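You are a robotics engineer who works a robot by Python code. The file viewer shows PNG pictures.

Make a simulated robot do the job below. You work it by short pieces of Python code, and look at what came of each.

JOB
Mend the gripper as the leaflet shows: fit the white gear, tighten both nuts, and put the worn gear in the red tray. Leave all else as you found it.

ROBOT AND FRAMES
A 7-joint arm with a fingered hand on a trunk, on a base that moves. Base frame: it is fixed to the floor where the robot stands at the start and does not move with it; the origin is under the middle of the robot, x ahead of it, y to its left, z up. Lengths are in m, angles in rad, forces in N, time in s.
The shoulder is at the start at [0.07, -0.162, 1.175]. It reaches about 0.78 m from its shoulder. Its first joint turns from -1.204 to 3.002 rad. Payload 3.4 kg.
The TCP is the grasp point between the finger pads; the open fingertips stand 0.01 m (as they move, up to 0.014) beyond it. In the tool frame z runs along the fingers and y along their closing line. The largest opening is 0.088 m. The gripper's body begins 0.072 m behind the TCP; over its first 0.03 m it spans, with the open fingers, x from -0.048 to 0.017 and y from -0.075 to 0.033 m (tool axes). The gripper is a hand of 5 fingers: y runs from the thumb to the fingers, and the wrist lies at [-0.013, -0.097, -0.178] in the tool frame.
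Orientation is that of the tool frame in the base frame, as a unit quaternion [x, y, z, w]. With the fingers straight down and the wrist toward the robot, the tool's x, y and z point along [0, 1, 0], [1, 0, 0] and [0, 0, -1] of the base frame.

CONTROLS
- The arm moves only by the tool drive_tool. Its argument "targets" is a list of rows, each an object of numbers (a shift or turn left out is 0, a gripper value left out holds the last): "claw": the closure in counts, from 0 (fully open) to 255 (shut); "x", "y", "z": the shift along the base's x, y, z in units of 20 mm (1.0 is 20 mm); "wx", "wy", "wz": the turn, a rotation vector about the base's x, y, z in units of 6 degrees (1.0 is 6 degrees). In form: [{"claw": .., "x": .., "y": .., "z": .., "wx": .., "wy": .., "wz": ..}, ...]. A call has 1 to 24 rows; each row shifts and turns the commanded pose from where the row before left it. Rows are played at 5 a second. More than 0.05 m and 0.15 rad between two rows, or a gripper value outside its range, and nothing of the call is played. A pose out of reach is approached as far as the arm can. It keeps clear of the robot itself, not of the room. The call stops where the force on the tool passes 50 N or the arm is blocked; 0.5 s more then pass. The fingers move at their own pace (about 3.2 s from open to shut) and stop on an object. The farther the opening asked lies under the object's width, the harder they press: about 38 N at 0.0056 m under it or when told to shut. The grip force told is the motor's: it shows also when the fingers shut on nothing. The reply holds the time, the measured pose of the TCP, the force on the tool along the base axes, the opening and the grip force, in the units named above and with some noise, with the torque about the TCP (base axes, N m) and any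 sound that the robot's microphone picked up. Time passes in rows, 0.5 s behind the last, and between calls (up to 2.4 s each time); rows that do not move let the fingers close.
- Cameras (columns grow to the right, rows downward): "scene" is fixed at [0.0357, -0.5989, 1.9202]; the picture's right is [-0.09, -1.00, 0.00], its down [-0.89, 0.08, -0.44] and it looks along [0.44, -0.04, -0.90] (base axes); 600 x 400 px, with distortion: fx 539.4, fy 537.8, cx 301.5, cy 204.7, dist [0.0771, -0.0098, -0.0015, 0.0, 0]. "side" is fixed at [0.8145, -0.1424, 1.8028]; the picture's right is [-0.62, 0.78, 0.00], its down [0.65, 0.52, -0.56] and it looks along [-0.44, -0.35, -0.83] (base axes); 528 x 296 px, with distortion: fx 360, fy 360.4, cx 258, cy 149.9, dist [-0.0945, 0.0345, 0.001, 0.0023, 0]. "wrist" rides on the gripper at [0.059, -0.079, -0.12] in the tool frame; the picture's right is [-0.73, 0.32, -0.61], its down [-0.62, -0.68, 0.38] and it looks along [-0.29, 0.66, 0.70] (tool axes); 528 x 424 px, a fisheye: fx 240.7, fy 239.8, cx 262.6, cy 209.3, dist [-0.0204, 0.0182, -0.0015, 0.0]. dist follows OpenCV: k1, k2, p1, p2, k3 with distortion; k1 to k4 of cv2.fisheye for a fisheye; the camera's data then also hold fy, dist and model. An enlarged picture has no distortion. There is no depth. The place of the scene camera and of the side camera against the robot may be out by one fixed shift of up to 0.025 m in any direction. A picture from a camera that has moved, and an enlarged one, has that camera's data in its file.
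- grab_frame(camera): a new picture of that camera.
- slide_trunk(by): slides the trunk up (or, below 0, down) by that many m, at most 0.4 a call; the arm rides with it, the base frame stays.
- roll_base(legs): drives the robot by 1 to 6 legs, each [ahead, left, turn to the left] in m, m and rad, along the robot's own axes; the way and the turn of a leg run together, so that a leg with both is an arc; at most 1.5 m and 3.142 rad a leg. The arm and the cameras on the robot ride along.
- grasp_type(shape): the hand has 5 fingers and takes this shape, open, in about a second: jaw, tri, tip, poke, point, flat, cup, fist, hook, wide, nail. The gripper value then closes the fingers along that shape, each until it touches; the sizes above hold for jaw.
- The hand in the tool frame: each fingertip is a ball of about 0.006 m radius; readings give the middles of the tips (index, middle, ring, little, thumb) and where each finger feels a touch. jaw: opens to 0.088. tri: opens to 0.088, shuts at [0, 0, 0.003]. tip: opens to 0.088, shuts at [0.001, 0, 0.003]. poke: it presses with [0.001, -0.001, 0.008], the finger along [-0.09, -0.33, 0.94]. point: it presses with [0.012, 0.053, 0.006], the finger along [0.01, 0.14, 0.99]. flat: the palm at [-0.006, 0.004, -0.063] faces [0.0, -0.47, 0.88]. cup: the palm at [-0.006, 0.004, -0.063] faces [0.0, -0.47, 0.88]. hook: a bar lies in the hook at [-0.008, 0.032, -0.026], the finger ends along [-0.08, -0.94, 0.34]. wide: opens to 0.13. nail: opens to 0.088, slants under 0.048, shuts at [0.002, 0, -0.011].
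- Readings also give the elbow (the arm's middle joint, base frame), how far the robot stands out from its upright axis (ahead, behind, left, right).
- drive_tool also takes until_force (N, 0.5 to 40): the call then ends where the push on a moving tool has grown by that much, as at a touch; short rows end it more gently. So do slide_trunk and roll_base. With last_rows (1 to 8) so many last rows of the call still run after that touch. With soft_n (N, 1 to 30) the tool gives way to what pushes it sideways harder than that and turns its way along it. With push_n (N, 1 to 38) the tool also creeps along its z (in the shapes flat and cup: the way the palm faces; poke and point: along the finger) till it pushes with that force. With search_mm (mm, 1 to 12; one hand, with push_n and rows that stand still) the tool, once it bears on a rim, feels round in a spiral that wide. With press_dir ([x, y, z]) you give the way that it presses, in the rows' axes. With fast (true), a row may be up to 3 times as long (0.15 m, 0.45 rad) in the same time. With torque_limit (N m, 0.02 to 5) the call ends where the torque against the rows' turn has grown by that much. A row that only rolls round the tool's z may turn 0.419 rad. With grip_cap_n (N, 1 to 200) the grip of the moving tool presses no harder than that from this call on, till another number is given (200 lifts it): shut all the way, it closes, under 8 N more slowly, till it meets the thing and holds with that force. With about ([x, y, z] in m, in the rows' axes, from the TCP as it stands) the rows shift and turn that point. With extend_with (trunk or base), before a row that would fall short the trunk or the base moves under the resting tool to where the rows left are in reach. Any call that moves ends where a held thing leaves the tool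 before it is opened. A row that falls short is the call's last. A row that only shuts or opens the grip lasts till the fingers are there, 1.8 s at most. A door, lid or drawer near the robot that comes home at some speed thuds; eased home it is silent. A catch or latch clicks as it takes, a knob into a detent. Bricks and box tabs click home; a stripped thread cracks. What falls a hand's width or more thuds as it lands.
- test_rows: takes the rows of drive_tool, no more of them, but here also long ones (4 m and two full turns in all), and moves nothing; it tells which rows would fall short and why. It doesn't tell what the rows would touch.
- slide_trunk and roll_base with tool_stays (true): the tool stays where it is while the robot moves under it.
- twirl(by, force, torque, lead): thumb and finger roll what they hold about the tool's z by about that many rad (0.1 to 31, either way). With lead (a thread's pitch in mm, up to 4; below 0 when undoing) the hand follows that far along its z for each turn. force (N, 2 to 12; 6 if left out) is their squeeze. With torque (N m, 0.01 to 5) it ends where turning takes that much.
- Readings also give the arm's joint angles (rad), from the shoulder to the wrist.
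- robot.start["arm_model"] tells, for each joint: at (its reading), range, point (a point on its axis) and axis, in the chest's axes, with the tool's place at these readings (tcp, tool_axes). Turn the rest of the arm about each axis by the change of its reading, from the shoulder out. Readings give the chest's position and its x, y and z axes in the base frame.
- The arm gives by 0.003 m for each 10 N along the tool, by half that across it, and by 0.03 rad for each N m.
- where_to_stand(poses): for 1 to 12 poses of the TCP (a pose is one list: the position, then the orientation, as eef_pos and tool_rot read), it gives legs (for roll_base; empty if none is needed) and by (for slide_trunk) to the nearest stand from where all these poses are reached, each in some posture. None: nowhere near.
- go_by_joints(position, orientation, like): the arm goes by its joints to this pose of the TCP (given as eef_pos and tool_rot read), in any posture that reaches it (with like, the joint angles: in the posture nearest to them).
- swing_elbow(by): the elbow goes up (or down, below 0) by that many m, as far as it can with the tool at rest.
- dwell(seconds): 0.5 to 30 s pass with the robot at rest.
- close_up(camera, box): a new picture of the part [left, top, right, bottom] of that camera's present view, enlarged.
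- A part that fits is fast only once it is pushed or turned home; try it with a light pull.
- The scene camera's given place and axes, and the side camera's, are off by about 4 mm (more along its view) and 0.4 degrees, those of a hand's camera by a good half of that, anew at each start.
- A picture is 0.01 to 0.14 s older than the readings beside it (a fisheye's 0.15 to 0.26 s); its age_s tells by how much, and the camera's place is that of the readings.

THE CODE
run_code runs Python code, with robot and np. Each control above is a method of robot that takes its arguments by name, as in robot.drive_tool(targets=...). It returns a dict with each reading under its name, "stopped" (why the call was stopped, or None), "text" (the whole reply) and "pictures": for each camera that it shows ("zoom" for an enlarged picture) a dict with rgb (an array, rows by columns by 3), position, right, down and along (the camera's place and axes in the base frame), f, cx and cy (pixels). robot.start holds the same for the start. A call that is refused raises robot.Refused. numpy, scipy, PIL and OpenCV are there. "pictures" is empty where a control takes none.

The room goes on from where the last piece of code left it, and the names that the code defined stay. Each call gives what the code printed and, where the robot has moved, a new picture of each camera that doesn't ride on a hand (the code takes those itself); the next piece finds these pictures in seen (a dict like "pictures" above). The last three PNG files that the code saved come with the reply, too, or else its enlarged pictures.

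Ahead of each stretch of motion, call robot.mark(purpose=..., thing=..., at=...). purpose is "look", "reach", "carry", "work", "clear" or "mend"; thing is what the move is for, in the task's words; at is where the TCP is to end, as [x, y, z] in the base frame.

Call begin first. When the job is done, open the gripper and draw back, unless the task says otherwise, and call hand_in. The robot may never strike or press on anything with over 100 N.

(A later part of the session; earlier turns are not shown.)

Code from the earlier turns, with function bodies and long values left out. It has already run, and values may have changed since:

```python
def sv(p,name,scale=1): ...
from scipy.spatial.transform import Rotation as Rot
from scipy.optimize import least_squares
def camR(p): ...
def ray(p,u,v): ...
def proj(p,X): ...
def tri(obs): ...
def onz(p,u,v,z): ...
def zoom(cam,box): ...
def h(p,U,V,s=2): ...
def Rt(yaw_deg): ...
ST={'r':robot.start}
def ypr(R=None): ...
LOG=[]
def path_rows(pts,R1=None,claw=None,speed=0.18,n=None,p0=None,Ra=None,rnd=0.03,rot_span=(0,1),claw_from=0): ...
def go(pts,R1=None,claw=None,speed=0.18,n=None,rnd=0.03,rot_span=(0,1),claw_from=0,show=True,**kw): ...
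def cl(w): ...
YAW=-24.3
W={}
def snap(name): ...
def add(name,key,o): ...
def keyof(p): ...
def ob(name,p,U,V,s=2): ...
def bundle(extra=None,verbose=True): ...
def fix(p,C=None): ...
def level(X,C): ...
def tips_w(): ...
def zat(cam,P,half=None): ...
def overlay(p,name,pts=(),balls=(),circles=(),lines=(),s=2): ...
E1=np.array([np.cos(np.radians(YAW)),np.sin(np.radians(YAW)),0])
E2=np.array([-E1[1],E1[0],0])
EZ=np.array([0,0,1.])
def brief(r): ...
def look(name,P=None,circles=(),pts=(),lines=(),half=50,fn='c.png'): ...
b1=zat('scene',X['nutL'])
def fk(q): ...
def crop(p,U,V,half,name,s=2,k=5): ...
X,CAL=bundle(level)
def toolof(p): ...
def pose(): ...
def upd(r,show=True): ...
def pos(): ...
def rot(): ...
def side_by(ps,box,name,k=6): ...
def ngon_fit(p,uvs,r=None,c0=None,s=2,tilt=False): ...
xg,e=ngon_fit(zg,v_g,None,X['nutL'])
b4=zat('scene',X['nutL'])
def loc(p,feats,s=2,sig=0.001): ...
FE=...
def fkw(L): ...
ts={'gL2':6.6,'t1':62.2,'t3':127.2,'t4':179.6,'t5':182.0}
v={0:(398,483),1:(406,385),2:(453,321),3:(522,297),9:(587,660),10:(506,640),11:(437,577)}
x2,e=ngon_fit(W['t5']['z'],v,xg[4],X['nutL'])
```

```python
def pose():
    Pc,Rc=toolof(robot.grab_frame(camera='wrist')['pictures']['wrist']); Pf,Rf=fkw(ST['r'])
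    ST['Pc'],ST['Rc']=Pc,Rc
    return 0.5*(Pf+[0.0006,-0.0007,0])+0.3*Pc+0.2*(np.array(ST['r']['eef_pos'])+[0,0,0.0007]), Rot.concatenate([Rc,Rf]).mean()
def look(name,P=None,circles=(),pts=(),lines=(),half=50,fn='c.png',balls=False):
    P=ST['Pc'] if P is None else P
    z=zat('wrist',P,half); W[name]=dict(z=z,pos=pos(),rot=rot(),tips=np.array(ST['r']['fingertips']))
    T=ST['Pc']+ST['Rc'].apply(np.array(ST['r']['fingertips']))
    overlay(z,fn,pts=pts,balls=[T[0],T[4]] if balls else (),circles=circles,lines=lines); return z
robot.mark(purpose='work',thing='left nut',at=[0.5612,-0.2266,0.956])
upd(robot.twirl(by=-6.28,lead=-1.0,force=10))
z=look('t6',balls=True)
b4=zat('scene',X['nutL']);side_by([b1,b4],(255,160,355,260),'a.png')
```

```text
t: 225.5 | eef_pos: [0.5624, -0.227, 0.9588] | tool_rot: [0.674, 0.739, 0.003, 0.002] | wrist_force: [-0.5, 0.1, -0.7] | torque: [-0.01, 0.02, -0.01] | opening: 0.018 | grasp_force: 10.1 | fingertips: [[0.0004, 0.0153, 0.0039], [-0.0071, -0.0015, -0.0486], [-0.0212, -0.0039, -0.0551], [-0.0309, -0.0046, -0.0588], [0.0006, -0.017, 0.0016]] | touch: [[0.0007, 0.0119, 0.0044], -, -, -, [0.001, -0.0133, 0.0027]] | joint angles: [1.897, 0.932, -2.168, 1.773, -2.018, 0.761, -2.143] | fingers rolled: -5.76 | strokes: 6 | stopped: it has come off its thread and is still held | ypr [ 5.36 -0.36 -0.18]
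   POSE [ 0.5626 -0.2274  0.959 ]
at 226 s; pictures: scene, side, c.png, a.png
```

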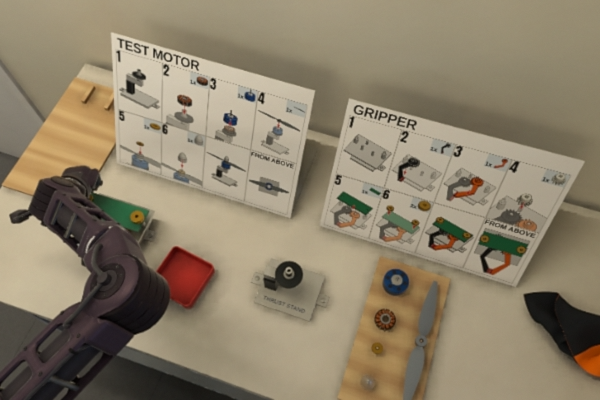

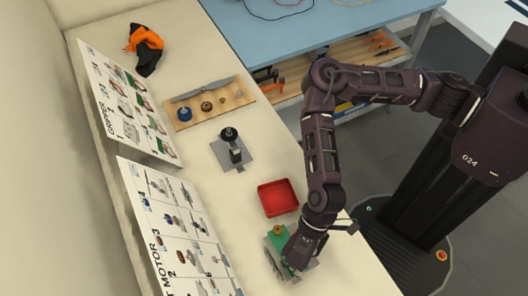

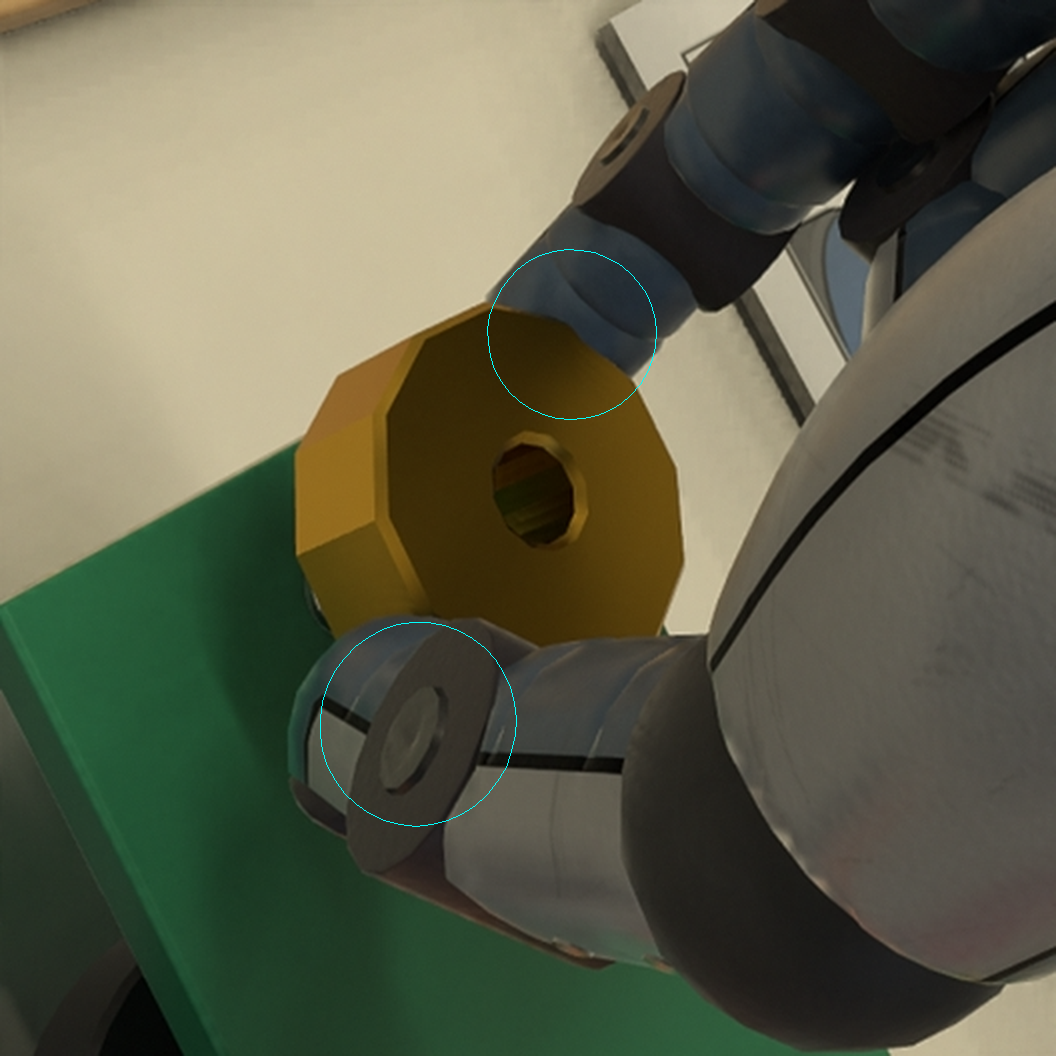

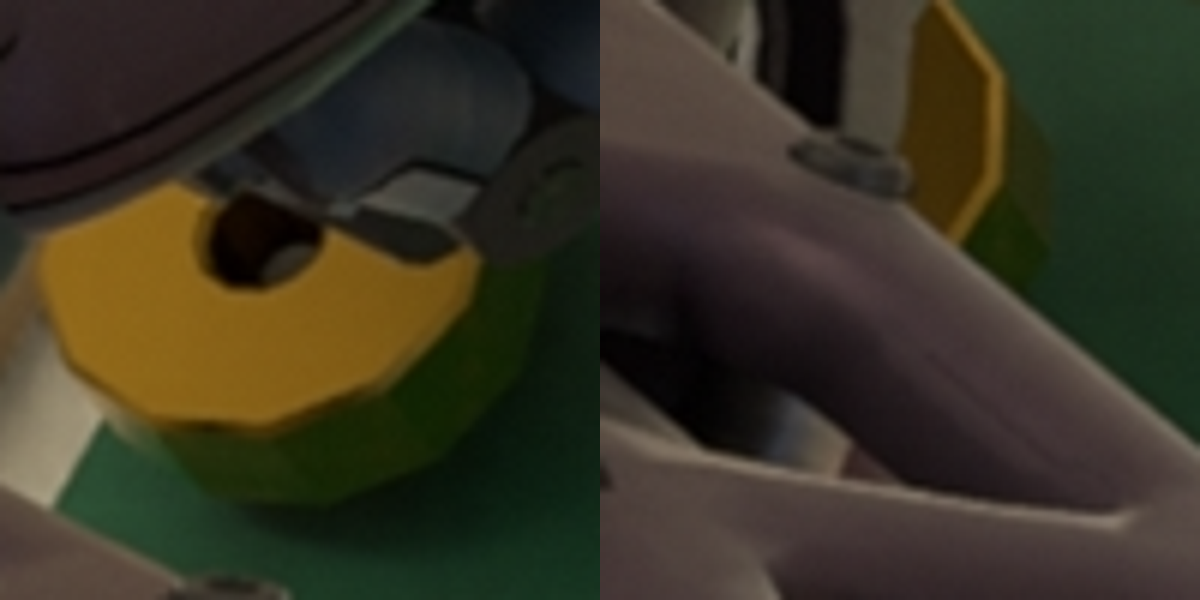

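```python
def T2(a,b,z): return a*E1+b*E2+z*EZ
pA=T2(0.535,0.195,0); pB=T2(0.535,0.120,0); print(pA,pB)
robot.mark(purpose='carry',thing='left nut',at=list(pA+0.862*EZ))
pts=[pos()+[0,0,0.035],pB+0.975*EZ,pA+0.93*EZ,pA+0.876*EZ]
print(robot.test_rows(targets=path_rows(pts,Rt(YAW),rot_span=(0.2,0.9)))['text'])
go(pts,Rt(YAW),rot_span=(0.2,0.9),speed=0.16,rnd=0.04)
z=look('c1',balls=True,half=70)
sv(zat('scene',pos()),'a.png',2);sv(zat('side',X['nutL']),'b.png',2)
```

```text
[ 0.5678 -0.0424  0.    ] [ 0.537  -0.1108  0.    ]
every row is in reach
fingertips at the last pose, as now bent (base frame): [[0.582, -0.048, 0.871], [0.563, -0.048, 0.924], [0.556, -0.06, 0.93], [0.551, -0.069, 0.934], [0.553, -0.035, 0.873]]
t: 228.6 | eef_pos: [0.5682, -0.0432, 0.876] | tool_rot: [0.839, 0.544, 0.0, -0.001] | wrist_force: [1.5, -0.2, 0.1] | torque: [0.0, 0.01, -0.01] | opening: 0.0245 | grasp_force: 37.7 | fingertips: [[-0.001, 0.0248, 0.0022], [-0.0071, -0.0015, -0.0486], [-0.0212, -0.0039, -0.0551], [-0.0309, -0.0046, -0.0588], [0.0014, -0.0062, -0.0005]] | touch: [[0.0004, 0.0232, 0.003], -, -, -, [0.0009, -0.0025, -0.0006]] | joint angles: [1.614, 0.284, -2.07, 1.559, -2.199, 1.244, -1.192] | ypr [-24.08   0.11  -0.04]
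   POSE [ 0.5682 -0.0422  0.8755]
at 229 s; pictures: scene, side, c.png, a.png, b.png
```

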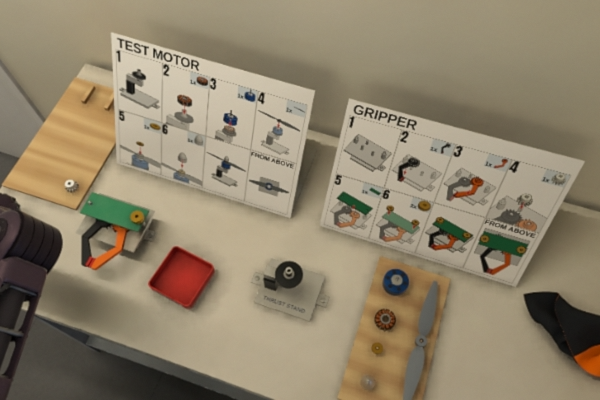

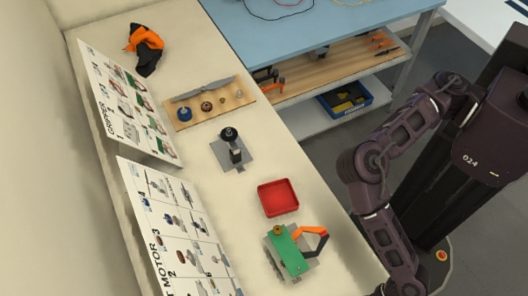

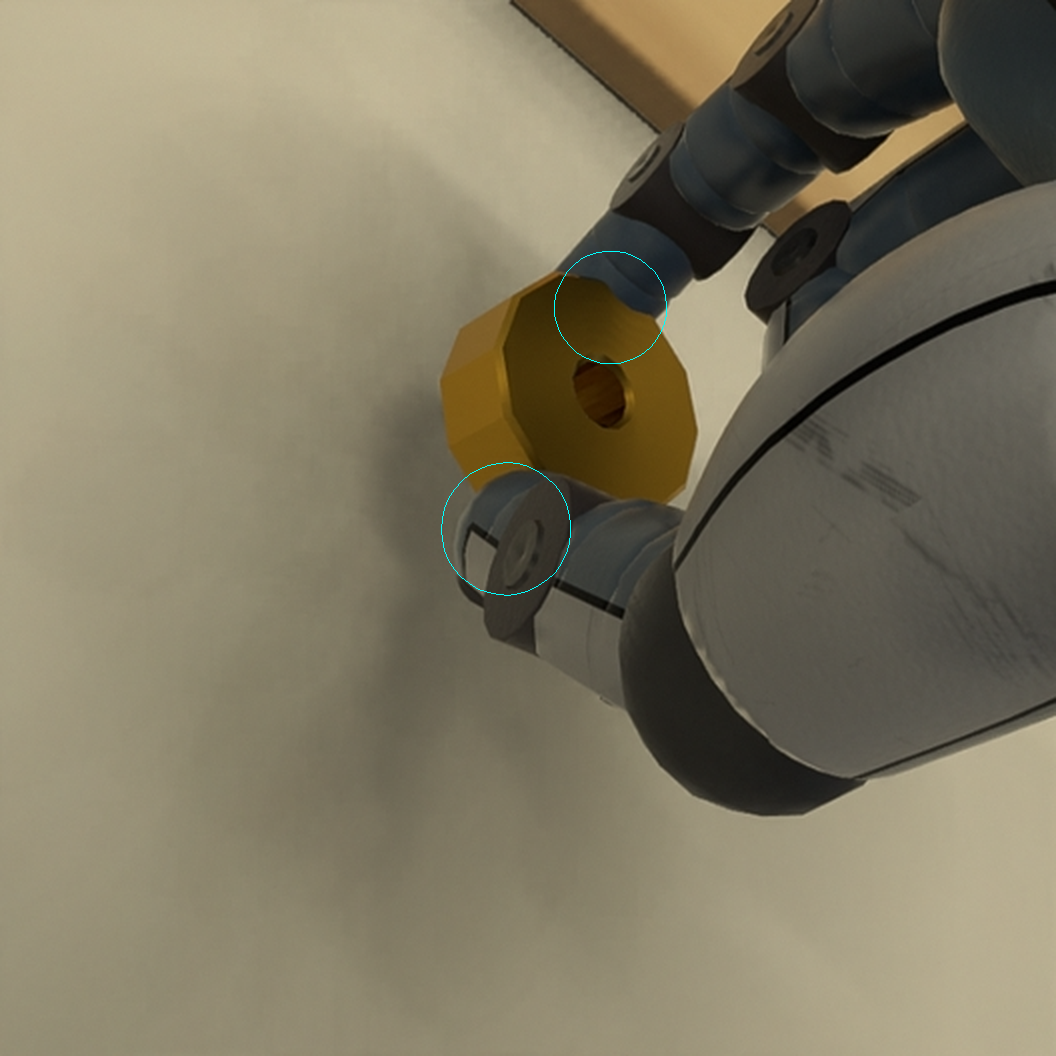

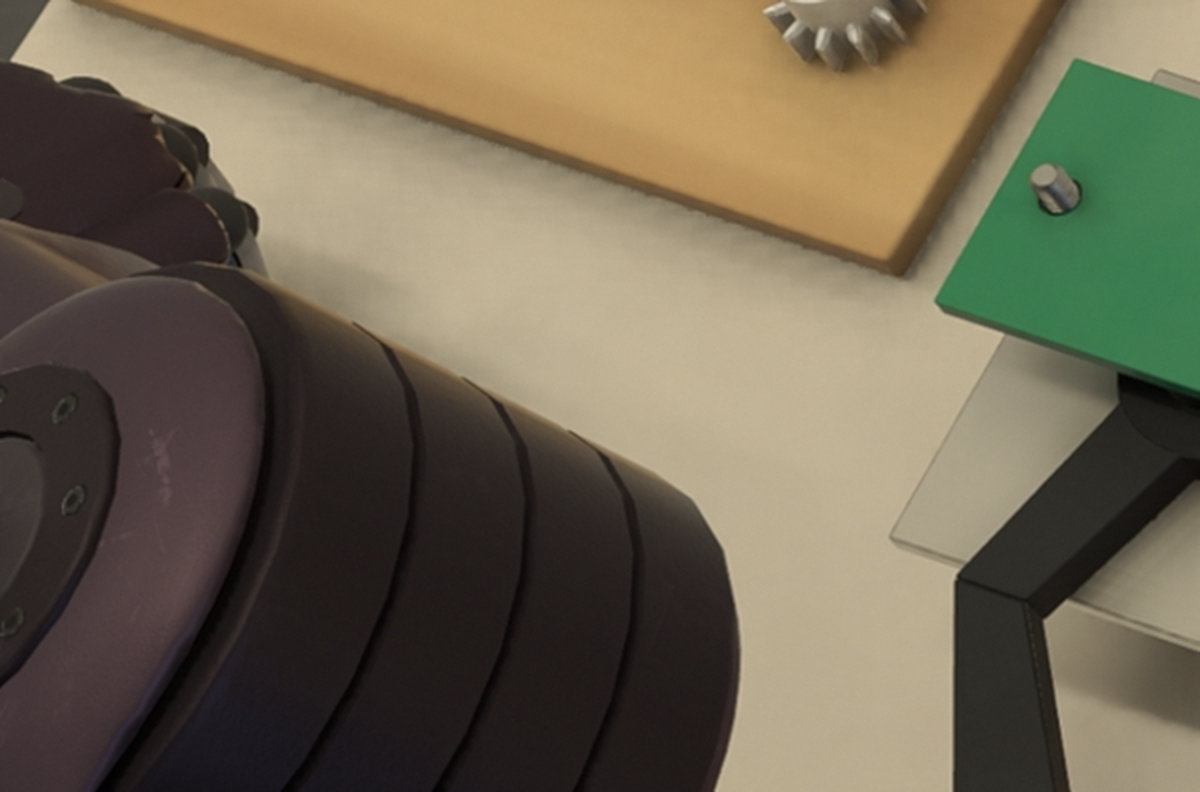

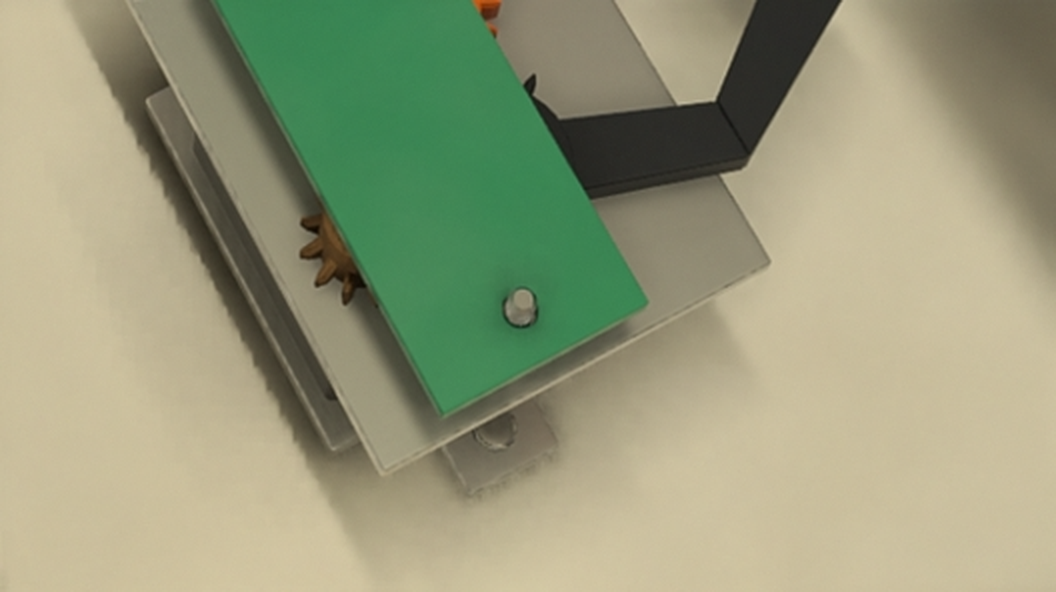

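```python
v={0:(513,415),1:(504,351),2:(522,302),3:(561,274),5:(654,317),6:(686,372),7:(697,432),8:(685,484)}
x2,e=ngon_fit(W['c1']['z'],v,xg[4],pos()+0.01*E1+[0,0,0.003],tilt=True); print(x2,e, ST['Rc'].inv().apply(x2[:3]-ST['Pc']),np.degrees([x2[5:7]@E1[:2],x2[5:7]@E2[:2]]))
v={0:(388,509),1:(386,411),2:(426,337),3:(492,306),4:(567,322),6:(675,467),7:(683,560)}
x2,e=ngon_fit(W['t6']['z'],v,xg[4],X['nutL']+[0,0,0.01],tilt=True); P,R=toolof(W['t6']['z']);print(x2,e, R.inv().apply(x2[:3]-P),np.degrees([x2[5:7]@E1[:2],x2[5:7]@E2[:2]]))
sL_s=zat('scene',X['nutL']); sL_d=zat('side',X['nutL'])
side_by([sL_s],(270,175,340,235),'a.png',10); side_by([sL_d],(230,120,300,180),'b.png',10)
```

```text
[ 0.5771 -0.0442  0.8819  1.9977  0.      0.0385  0.0418] 0.4062167369969465 [ 0.0004  0.0086 -0.0065] [1.0244 3.0903]
[ 0.5611 -0.2259  0.9633  2.4046 -0.      0.0106  0.0336] 0.3134693344074903 [ 0.0019 -0.0017 -0.0038] [-0.2395  2.0045]
at 229 s; pictures: a.png, b.png
```

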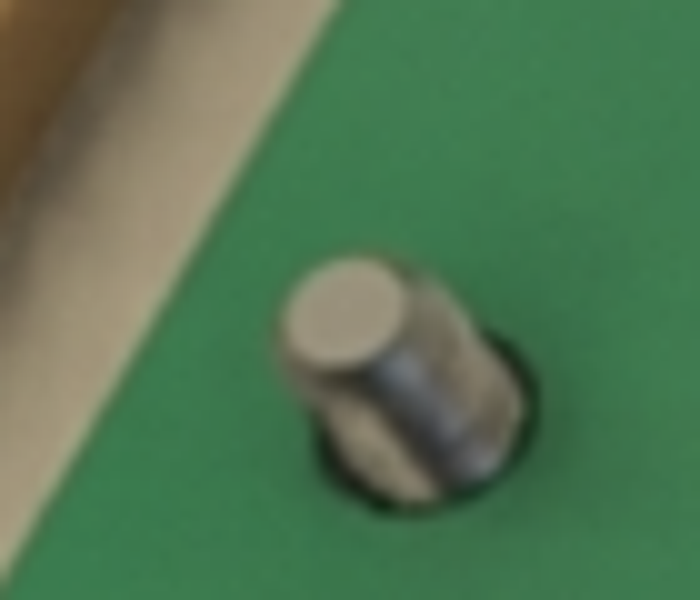

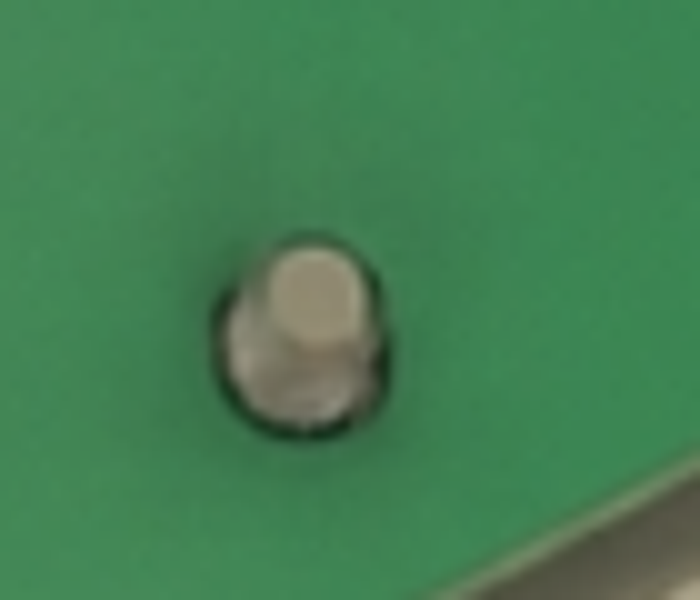

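```python
ob('studL',sL_s,270*10+345,175*10+313,10); ob('studL',sL_d,230*10+317,120*10+296,10)
ob('holeL',sL_s,270*10+428,175*10+418,10); ob('holeL',sL_d,230*10+302,120*10+349,10)
go([pos()-[0,0,0.022]],n=8,until_force=2.0,grip_cap_n=10)
z=look('c2',balls=True,half=60)
```

```text
t: 230.5 | eef_pos: [0.5677, -0.043, 0.8632] | tool_rot: [0.839, 0.544, -0.001, -0.002] | wrist_force: [-0.5, 0.6, 1.3] | torque: [0.02, -0.01, 0.01] | opening: 0.0168 | grasp_force: 10.3 | fingertips: [[0.0009, 0.0145, 0.0033], [-0.0071, -0.0015, -0.0486], [-0.0201, -0.0033, -0.0556], [-0.0309, -0.0046, -0.0588], [0.0003, -0.0188, 0.0029]] | touch: [[0.001, 0.0102, 0.0036], -, -, -, [-0.0004, -0.0146, 0.0028]] | joint angles: [1.588, 0.276, -2.079, 1.538, -2.22, 1.23, -1.182] | stopped in row 7: the force on the tool changed by as much as was asked; the commanded pose now lies on the row's line, as far along as the tool got | ypr [-24.06   0.16  -0.  ]
   POSE [ 0.5682 -0.0425  0.8634]
at 230 s; pictures: scene, side, c.png
```

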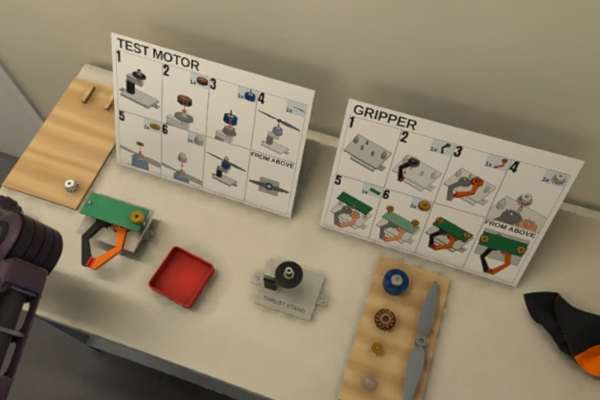

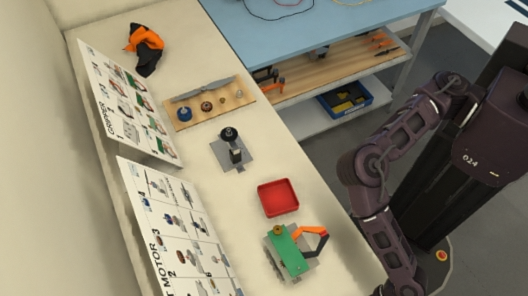

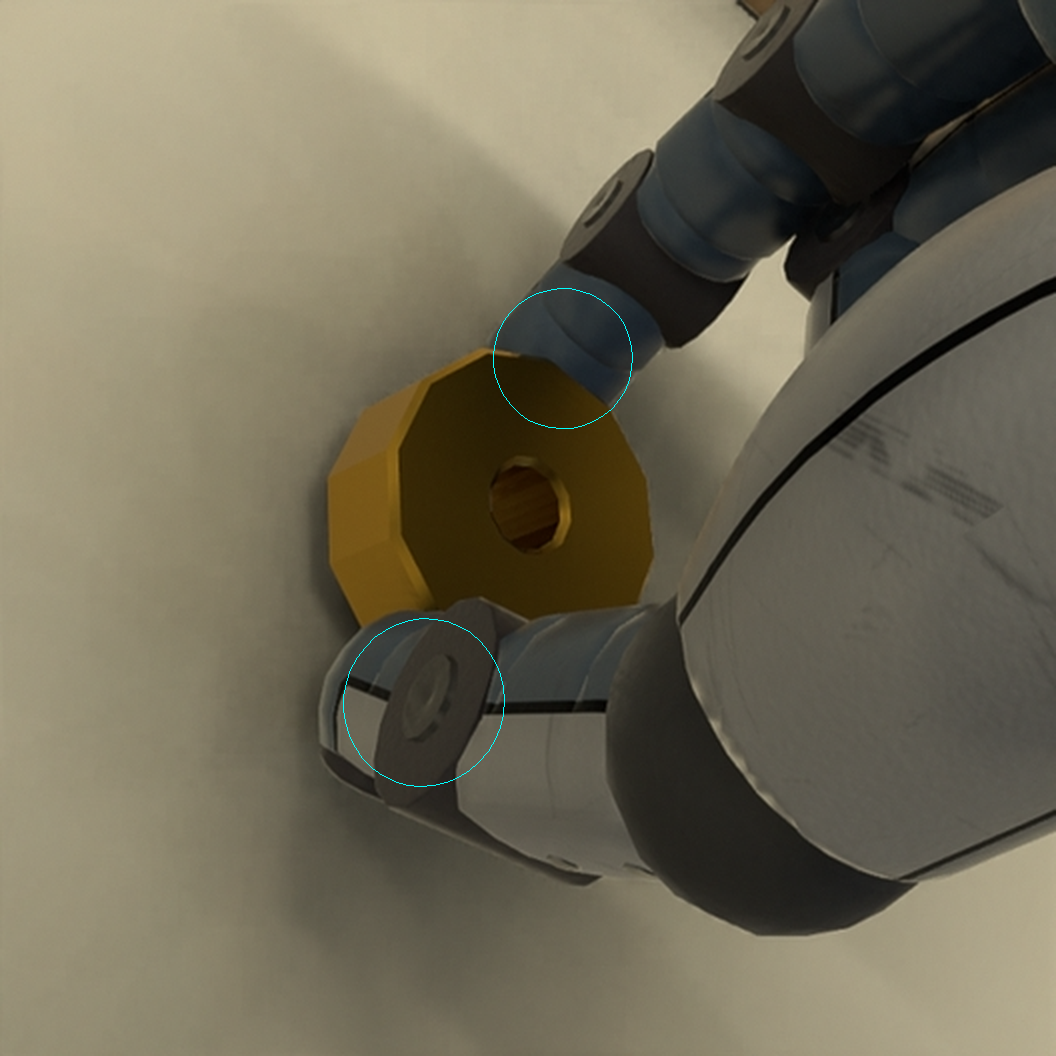

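```python
robot.mark(purpose='clear',thing='left nut',at=list(pos()+[0,0,0.04]))
upd(robot.drive_tool(targets=[{'claw':cl(0.036)}]))
zA0=look('A0',half=60,fn='a.png')
gR=np.array([X['nutR'][0]+0.0004,X['nutR'][1]-0.0002,0.9485])
robot.mark(purpose='reach',thing='right nut',at=list(gR))
go([pos()+[0,0,0.07],T2(0.57,0.07,0.995),gR+[0,0,0.05],gR+[0,0,0.022]],Rt(YAW),speed=0.2,rnd=0.04)
z=look('r0',balls=True,half=60,circles=[(X['nutR'],0.0122)],pts=[X['nutR'],X['cFR'],X['cBR']])
sA=zat('scene',pA+0.866*EZ);sv(sA,'b.png',2)
```

```text
t: 231.8 | eef_pos: [0.5679, -0.0432, 0.863] | tool_rot: [0.839, 0.544, -0.001, -0.002] | wrist_force: [0.4, 0.4, 0.0] | mean force: [-0.02, 0.14, 0.32] | torque: [0.02, 0.02, -0.02] | opening: 0.0357 | grasp_force: 0.0 | fingertips: [[-0.0006, 0.0242, 0.0038], [-0.0065, -0.0029, -0.0398], [-0.0209, -0.0059, -0.0473], [-0.0308, -0.0068, -0.0525], [0.0003, -0.0253, 0.0029]] | joint angles: [1.587, 0.276, -2.079, 1.538, -2.222, 1.23, -1.182] | ypr [-24.04   0.13  -0.01]
   POSE [ 0.5682 -0.0426  0.8631]
t: 235.3 | eef_pos: [0.5178, -0.3207, 0.9697] | tool_rot: [0.842, 0.54, 0.001, -0.002] | wrist_force: [-0.3, 0.0, -0.2] | torque: [0.02, 0.01, 0.0] | opening: 0.0357 | grasp_force: 0.0 | fingertips: [[-0.0006, 0.0242, 0.0038], [-0.0065, -0.0029, -0.0398], [-0.0209, -0.0063, -0.0461], [-0.0303, -0.0072, -0.0525], [0.0003, -0.0253, 0.0029]] | joint angles: [1.965, 1.141, -2.176, 1.909, -2.159, 1.086, -1.747] | ypr [-24.52   0.04   0.19]
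   POSE [ 0.5183 -0.3208  0.9692]
at 235 s; pictures: scene, side, a.png, c.png, b.png
```

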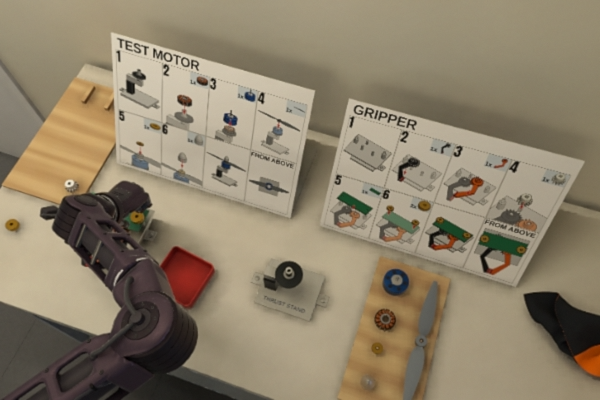

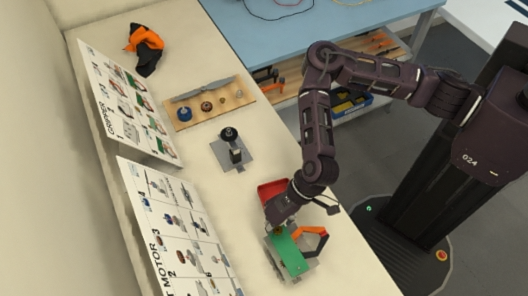

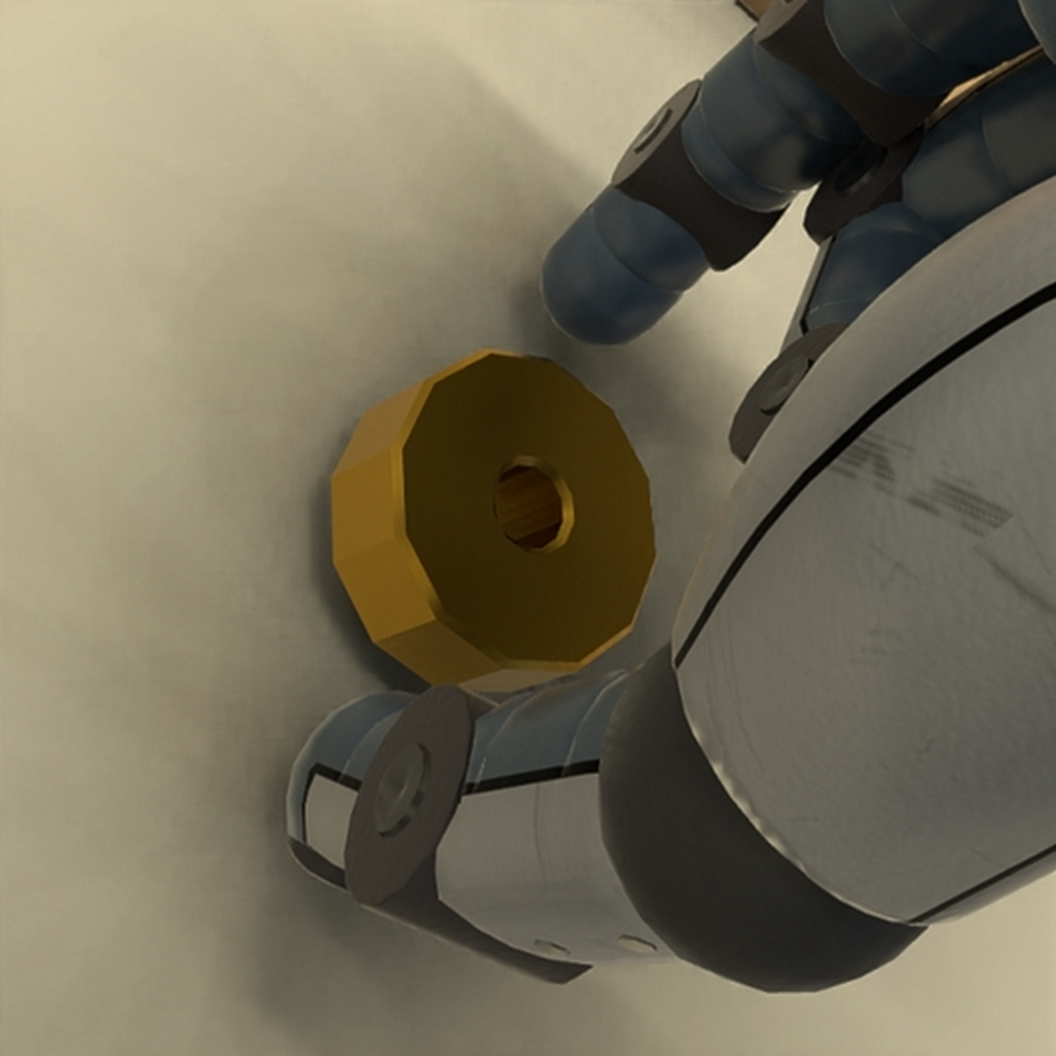

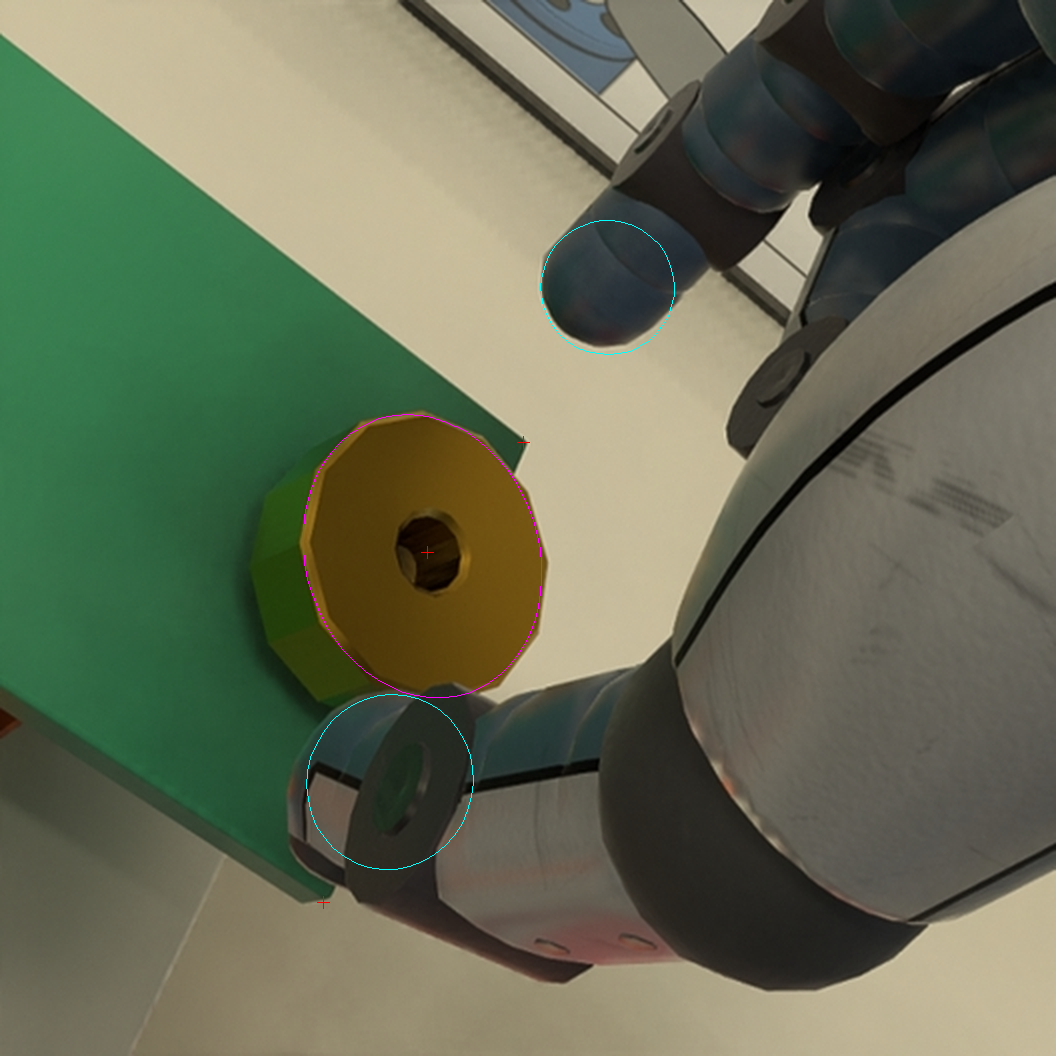

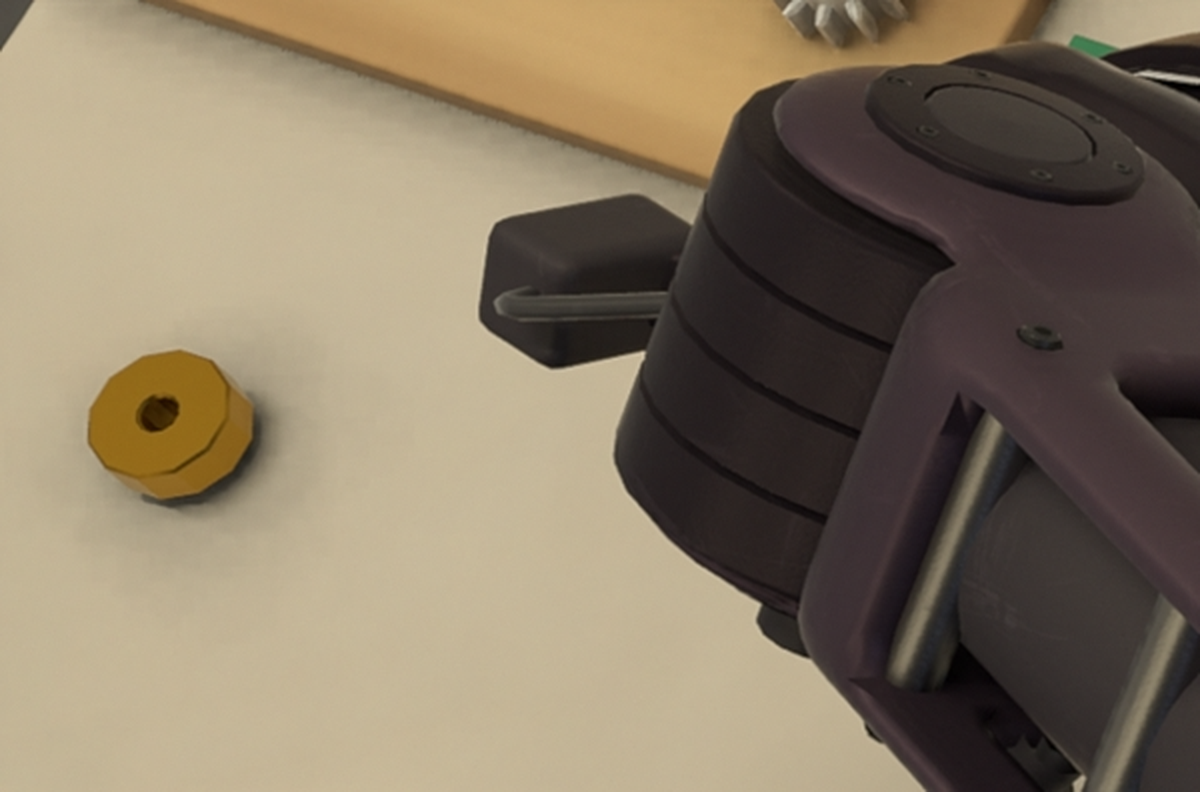

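```python
ob('nutR',W['r0']['z'],433,552); ob('cBR',W['r0']['z'],527,441)
ob('nutA',sA,158,412); ob('nutA',zA0,534,503)
go([[0.5177,-0.3219,0.9492]],Rt(YAW),n=4)
robot.mark(purpose='work',thing='right nut',at=[0.5177,-0.3219,0.957])
for i in range(2):
    r=upd(robot.twirl(by=-6.28,lead=-1.0,force=10))
    if r['stopped'] or np.abs(ypr()[1:]).max()>1.5 or np.linalg.norm(pos()[:2]-gR[:2])>0.0025: break
z=look('r1',balls=True,half=50)
```

```text
t: 236.5 | eef_pos: [0.5178, -0.3228, 0.9478] | tool_rot: [0.841, 0.541, -0.001, 0.001] | wrist_force: [-0.7, -0.5, -0.7] | torque: [-0.01, 0.0, -0.01] | opening: 0.0357 | grasp_force: 0.0 | fingertips: [[-0.0006, 0.0242, 0.0038], [-0.0065, -0.0029, -0.0398], [-0.0209, -0.0063, -0.0461], [-0.0303, -0.0072, -0.0525], [0.0003, -0.0253, 0.0029]] | joint angles: [1.874, 1.148, -2.128, 1.904, -2.22, 1.079, -1.728] | ypr [-24.48  -0.16  -0.31]
   POSE [ 0.5175 -0.3224  0.9489]
t: 291.8 | eef_pos: [0.5193, -0.3252, 0.9509] | tool_rot: [0.842, 0.539, 0.0, 0.005] | wrist_force: [-0.3, 0.7, 0.3] | mean force: [0.17, 0.02, -0.28] | torque: [0.0, -0.02, 0.02] | opening: 0.0306 | grasp_force: 0.0 | fingertips: [[-0.0004, 0.0226, 0.0043], [-0.0065, -0.0029, -0.0398], [-0.0212, -0.006, -0.0474], [-0.0315, -0.0071, -0.0534], [0.001, -0.023, 0.003]] | joint angles: [1.944, 1.129, -2.222, 1.899, -2.217, 1.045, -1.7] | fingers rolled: -6.283 | strokes: 6 | ypr [-24.64  -0.6   -0.41]
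   POSE [ 0.5193 -0.3248  0.9511]
at 292 s; pictures: scene, side, c.png
```

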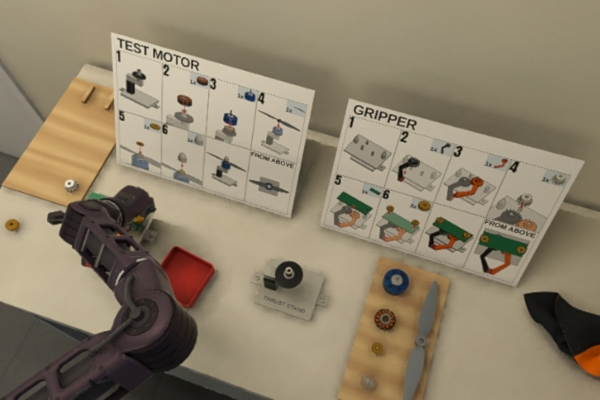

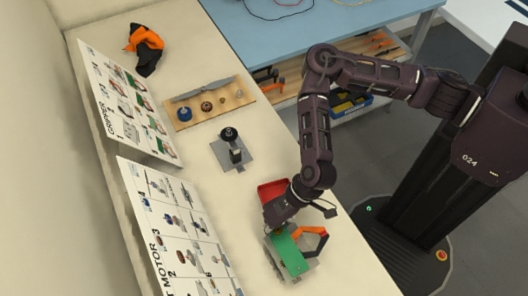

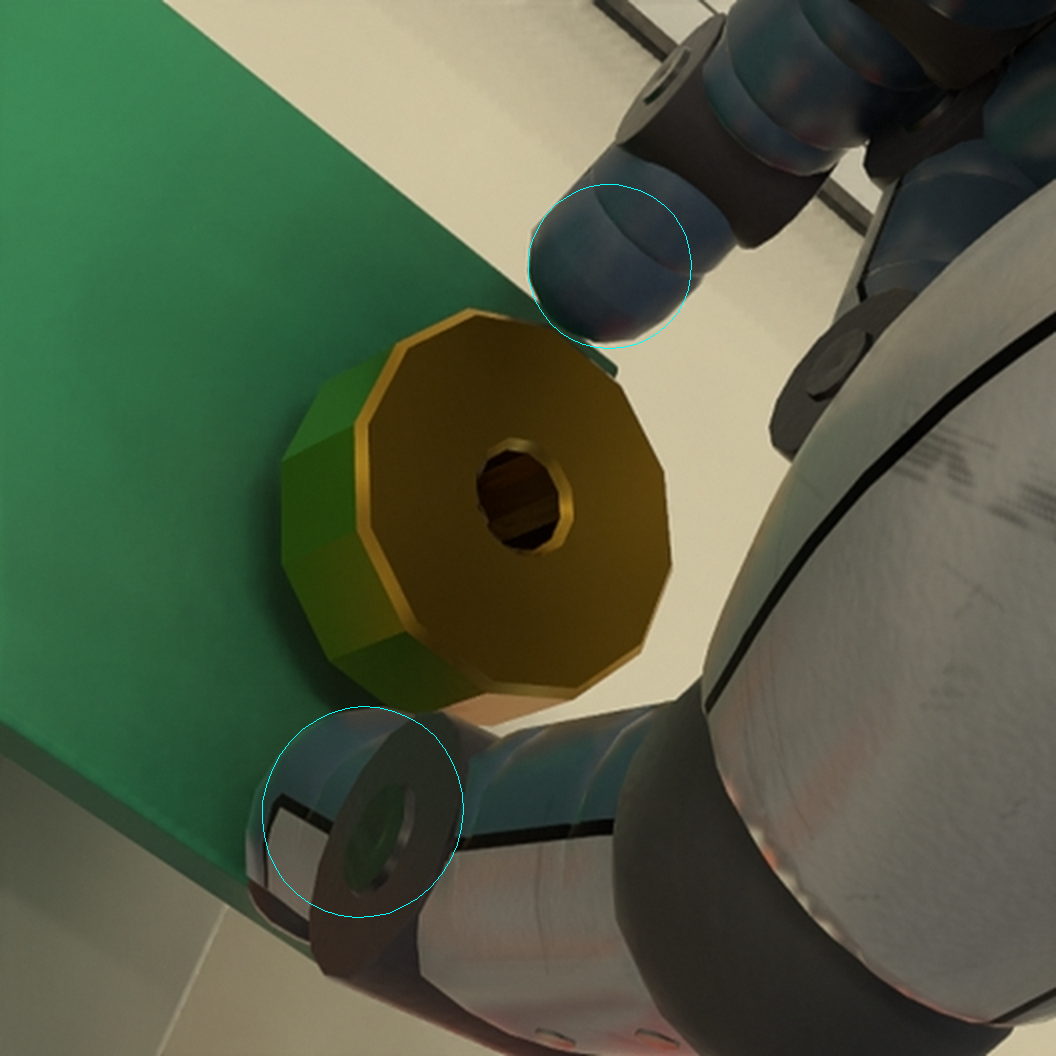

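```python
turns=1
for i in range(4):
    lead=-float(np.clip((0.9490+0.001*(turns+1)-pos()[2])*1000-0.5,0.2,1.0))
    r=upd(robot.twirl(by=-6.28,lead=lead,force=10)); turns+=1
    if r['stopped'] or np.abs(ypr()[1:]).max()>2.2 or np.linalg.norm(pos()[:2]-gR[:2])>0.0045 or pos()[2]>0.9490+0.001*turns+0.0018: break
z=look('r2',balls=True,half=50)
```

```text
t: 344.9 | eef_pos: [0.5185, -0.3249, 0.9509] | tool_rot: [0.841, 0.541, 0.001, 0.003] | wrist_force: [0.0, -0.2, -0.3] | mean force: [0.06, 0.02, -0.46] | torque: [0.0, 0.02, 0.0] | opening: 0.0265 | grasp_force: 0.0 | fingertips: [[0.0004, 0.0191, 0.0034], [-0.0065, -0.0027, -0.0424], [-0.0213, -0.0057, -0.0502], [-0.0312, -0.0063, -0.0547], [0.0001, -0.0194, 0.0017]] | joint angles: [1.963, 1.124, -2.248, 1.895, -2.204, 1.028, -1.698] | fingers rolled: -6.283 | strokes: 6 | ypr [-24.57  -0.26  -0.06]
   POSE [ 0.5194 -0.3246  0.9508]
t: 398.0 | eef_pos: [0.5191, -0.3267, 0.9534] | tool_rot: [0.84, 0.542, -0.006, 0.003] | wrist_force: [-0.6, 0.3, 0.1] | mean force: [0.25, 0.21, -0.04] | torque: [0.0, 0.01, -0.02] | opening: 0.0251 | grasp_force: 0.1 | fingertips: [[0.0004, 0.0191, 0.0034], [-0.0073, -0.0031, -0.0411], [-0.0208, -0.0057, -0.0478], [-0.0312, -0.0063, -0.0547], [0.0004, -0.0215, 0.0026]] | joint angles: [1.951, 1.127, -2.217, 1.892, -2.19, 1.054, -1.724] | fingers rolled: -6.283 | strokes: 6 | ypr [-24.52   0.06  -0.69]
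   POSE [ 0.519  -0.3253  0.9535]
t: 450.8 | eef_pos: [0.5184, -0.3246, 0.9543] | tool_rot: [0.842, 0.539, -0.007, 0.007] | wrist_force: [0.2, -0.1, 0.1] | mean force: [-0.06, 0.17, -0.48] | torque: [0.03, -0.01, -0.01] | opening: 0.0265 | grasp_force: 0.1 | fingertips: [[-0.0002, 0.0215, 0.0032], [-0.0073, -0.0031, -0.0411], [-0.0212, -0.0063, -0.0481], [-0.0307, -0.0074, -0.0545], [0.0004, -0.0215, 0.0026]] | joint angles: [1.986, 1.112, -2.255, 1.897, -2.189, 1.054, -1.702] | fingers rolled: -6.283 | strokes: 6 | ypr [-24.85  -0.26  -1.  ]
   POSE [ 0.5197 -0.3242  0.956 ]
at 451 s; pictures: scene, side, c.png
```

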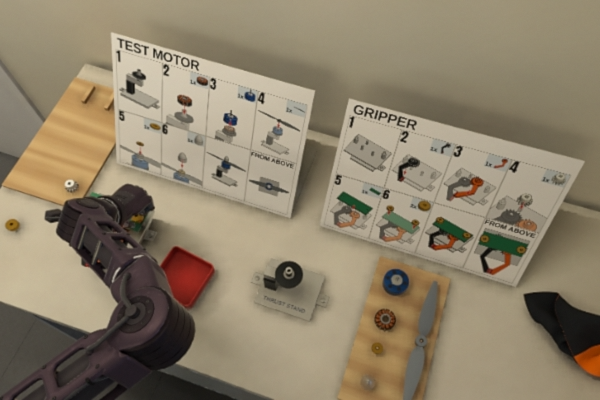

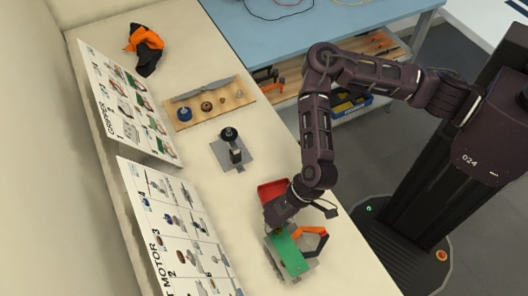

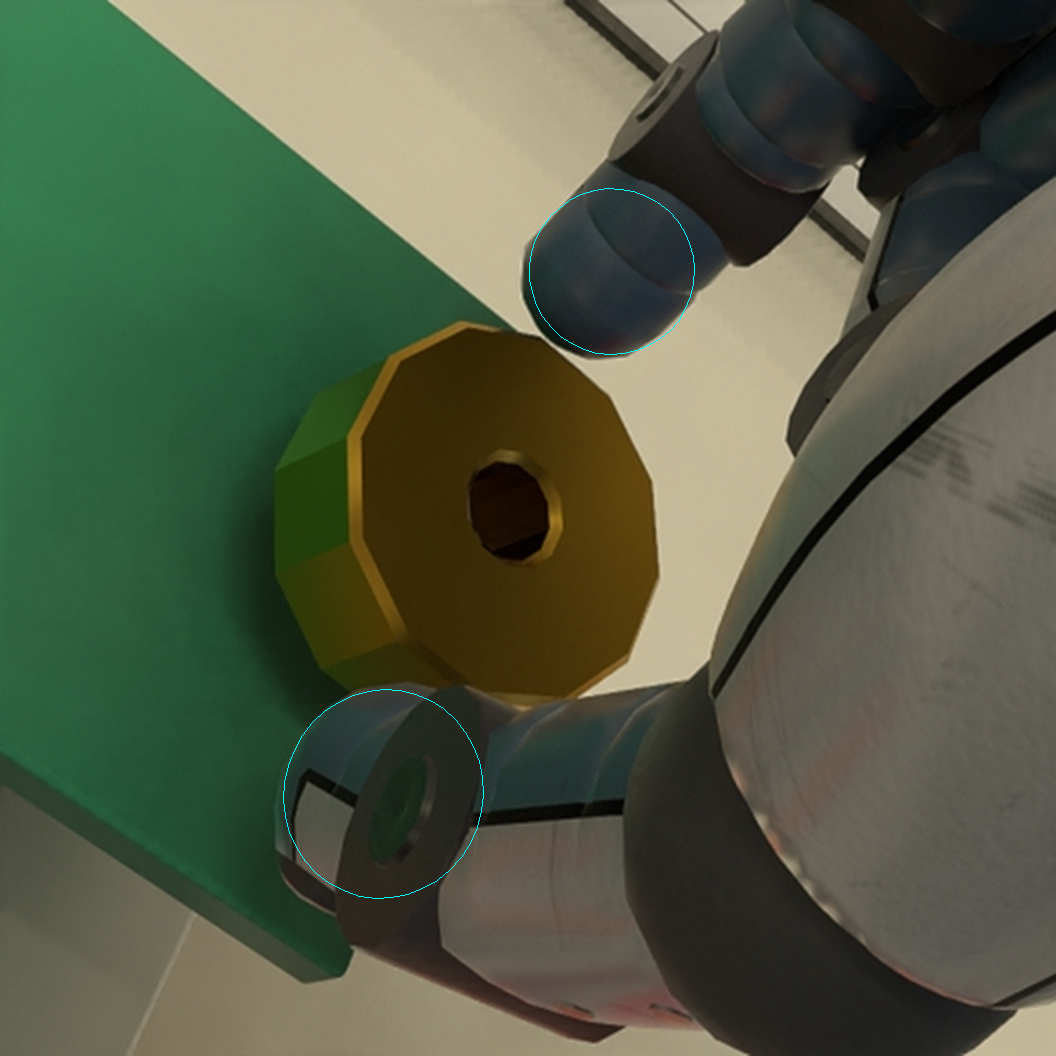

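```python
go([pos()+[-0.0007,0.0012,-0.0025]],Rt(YAW),n=2)
r=upd(robot.twirl(by=-6.28,lead=-0.5,force=10))
z=look('r3',balls=True,half=50)
```

```text
t: 451.6 | eef_pos: [0.5183, -0.3242, 0.9522] | tool_rot: [0.839, 0.544, -0.002, 0.001] | wrist_force: [-0.4, -0.8, -0.3] | torque: [-0.02, 0.0, 0.01] | opening: 0.0265 | grasp_force: 0.1 | fingertips: [[-0.0002, 0.0215, 0.0032], [-0.0078, -0.0033, -0.0403], [-0.0212, -0.0062, -0.0461], [-0.0304, -0.0069, -0.0523], [0.0004, -0.0215, 0.0026]] | joint angles: [1.941, 1.134, -2.196, 1.897, -2.19, 1.058, -1.735] | ypr [-24.06   0.04  -0.46]
   POSE [ 0.5189 -0.3235  0.9545]
t: 469.6 | eef_pos: [0.5188, -0.3241, 0.9585] | tool_rot: [0.733, 0.68, -0.003, 0.003] | wrist_force: [0.4, 0.0, -0.1] | torque: [-0.01, 0.01, 0.01] | opening: 0.0202 | grasp_force: 10.1 | fingertips: [[-0.0005, 0.0164, 0.0033], [-0.0067, -0.0019, -0.0493], [-0.0208, -0.0028, -0.0545], [-0.0318, -0.0046, -0.0585], [-0.0012, -0.017, 0.002]] | touch: [[-0.0002, 0.0134, 0.003], -, -, -, [0.0004, -0.0126, 0.0022]] | joint angles: [2.047, 1.189, -2.311, 1.855, -2.04, 0.792, -2.178] | fingers rolled: -2.269 | strokes: 2 | stopped: it has come off its thread and is still held | ypr [-4.19 -0.09 -0.53]
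   POSE [ 0.519  -0.3241  0.9591]
at 470 s; pictures: scene, side, c.png
```

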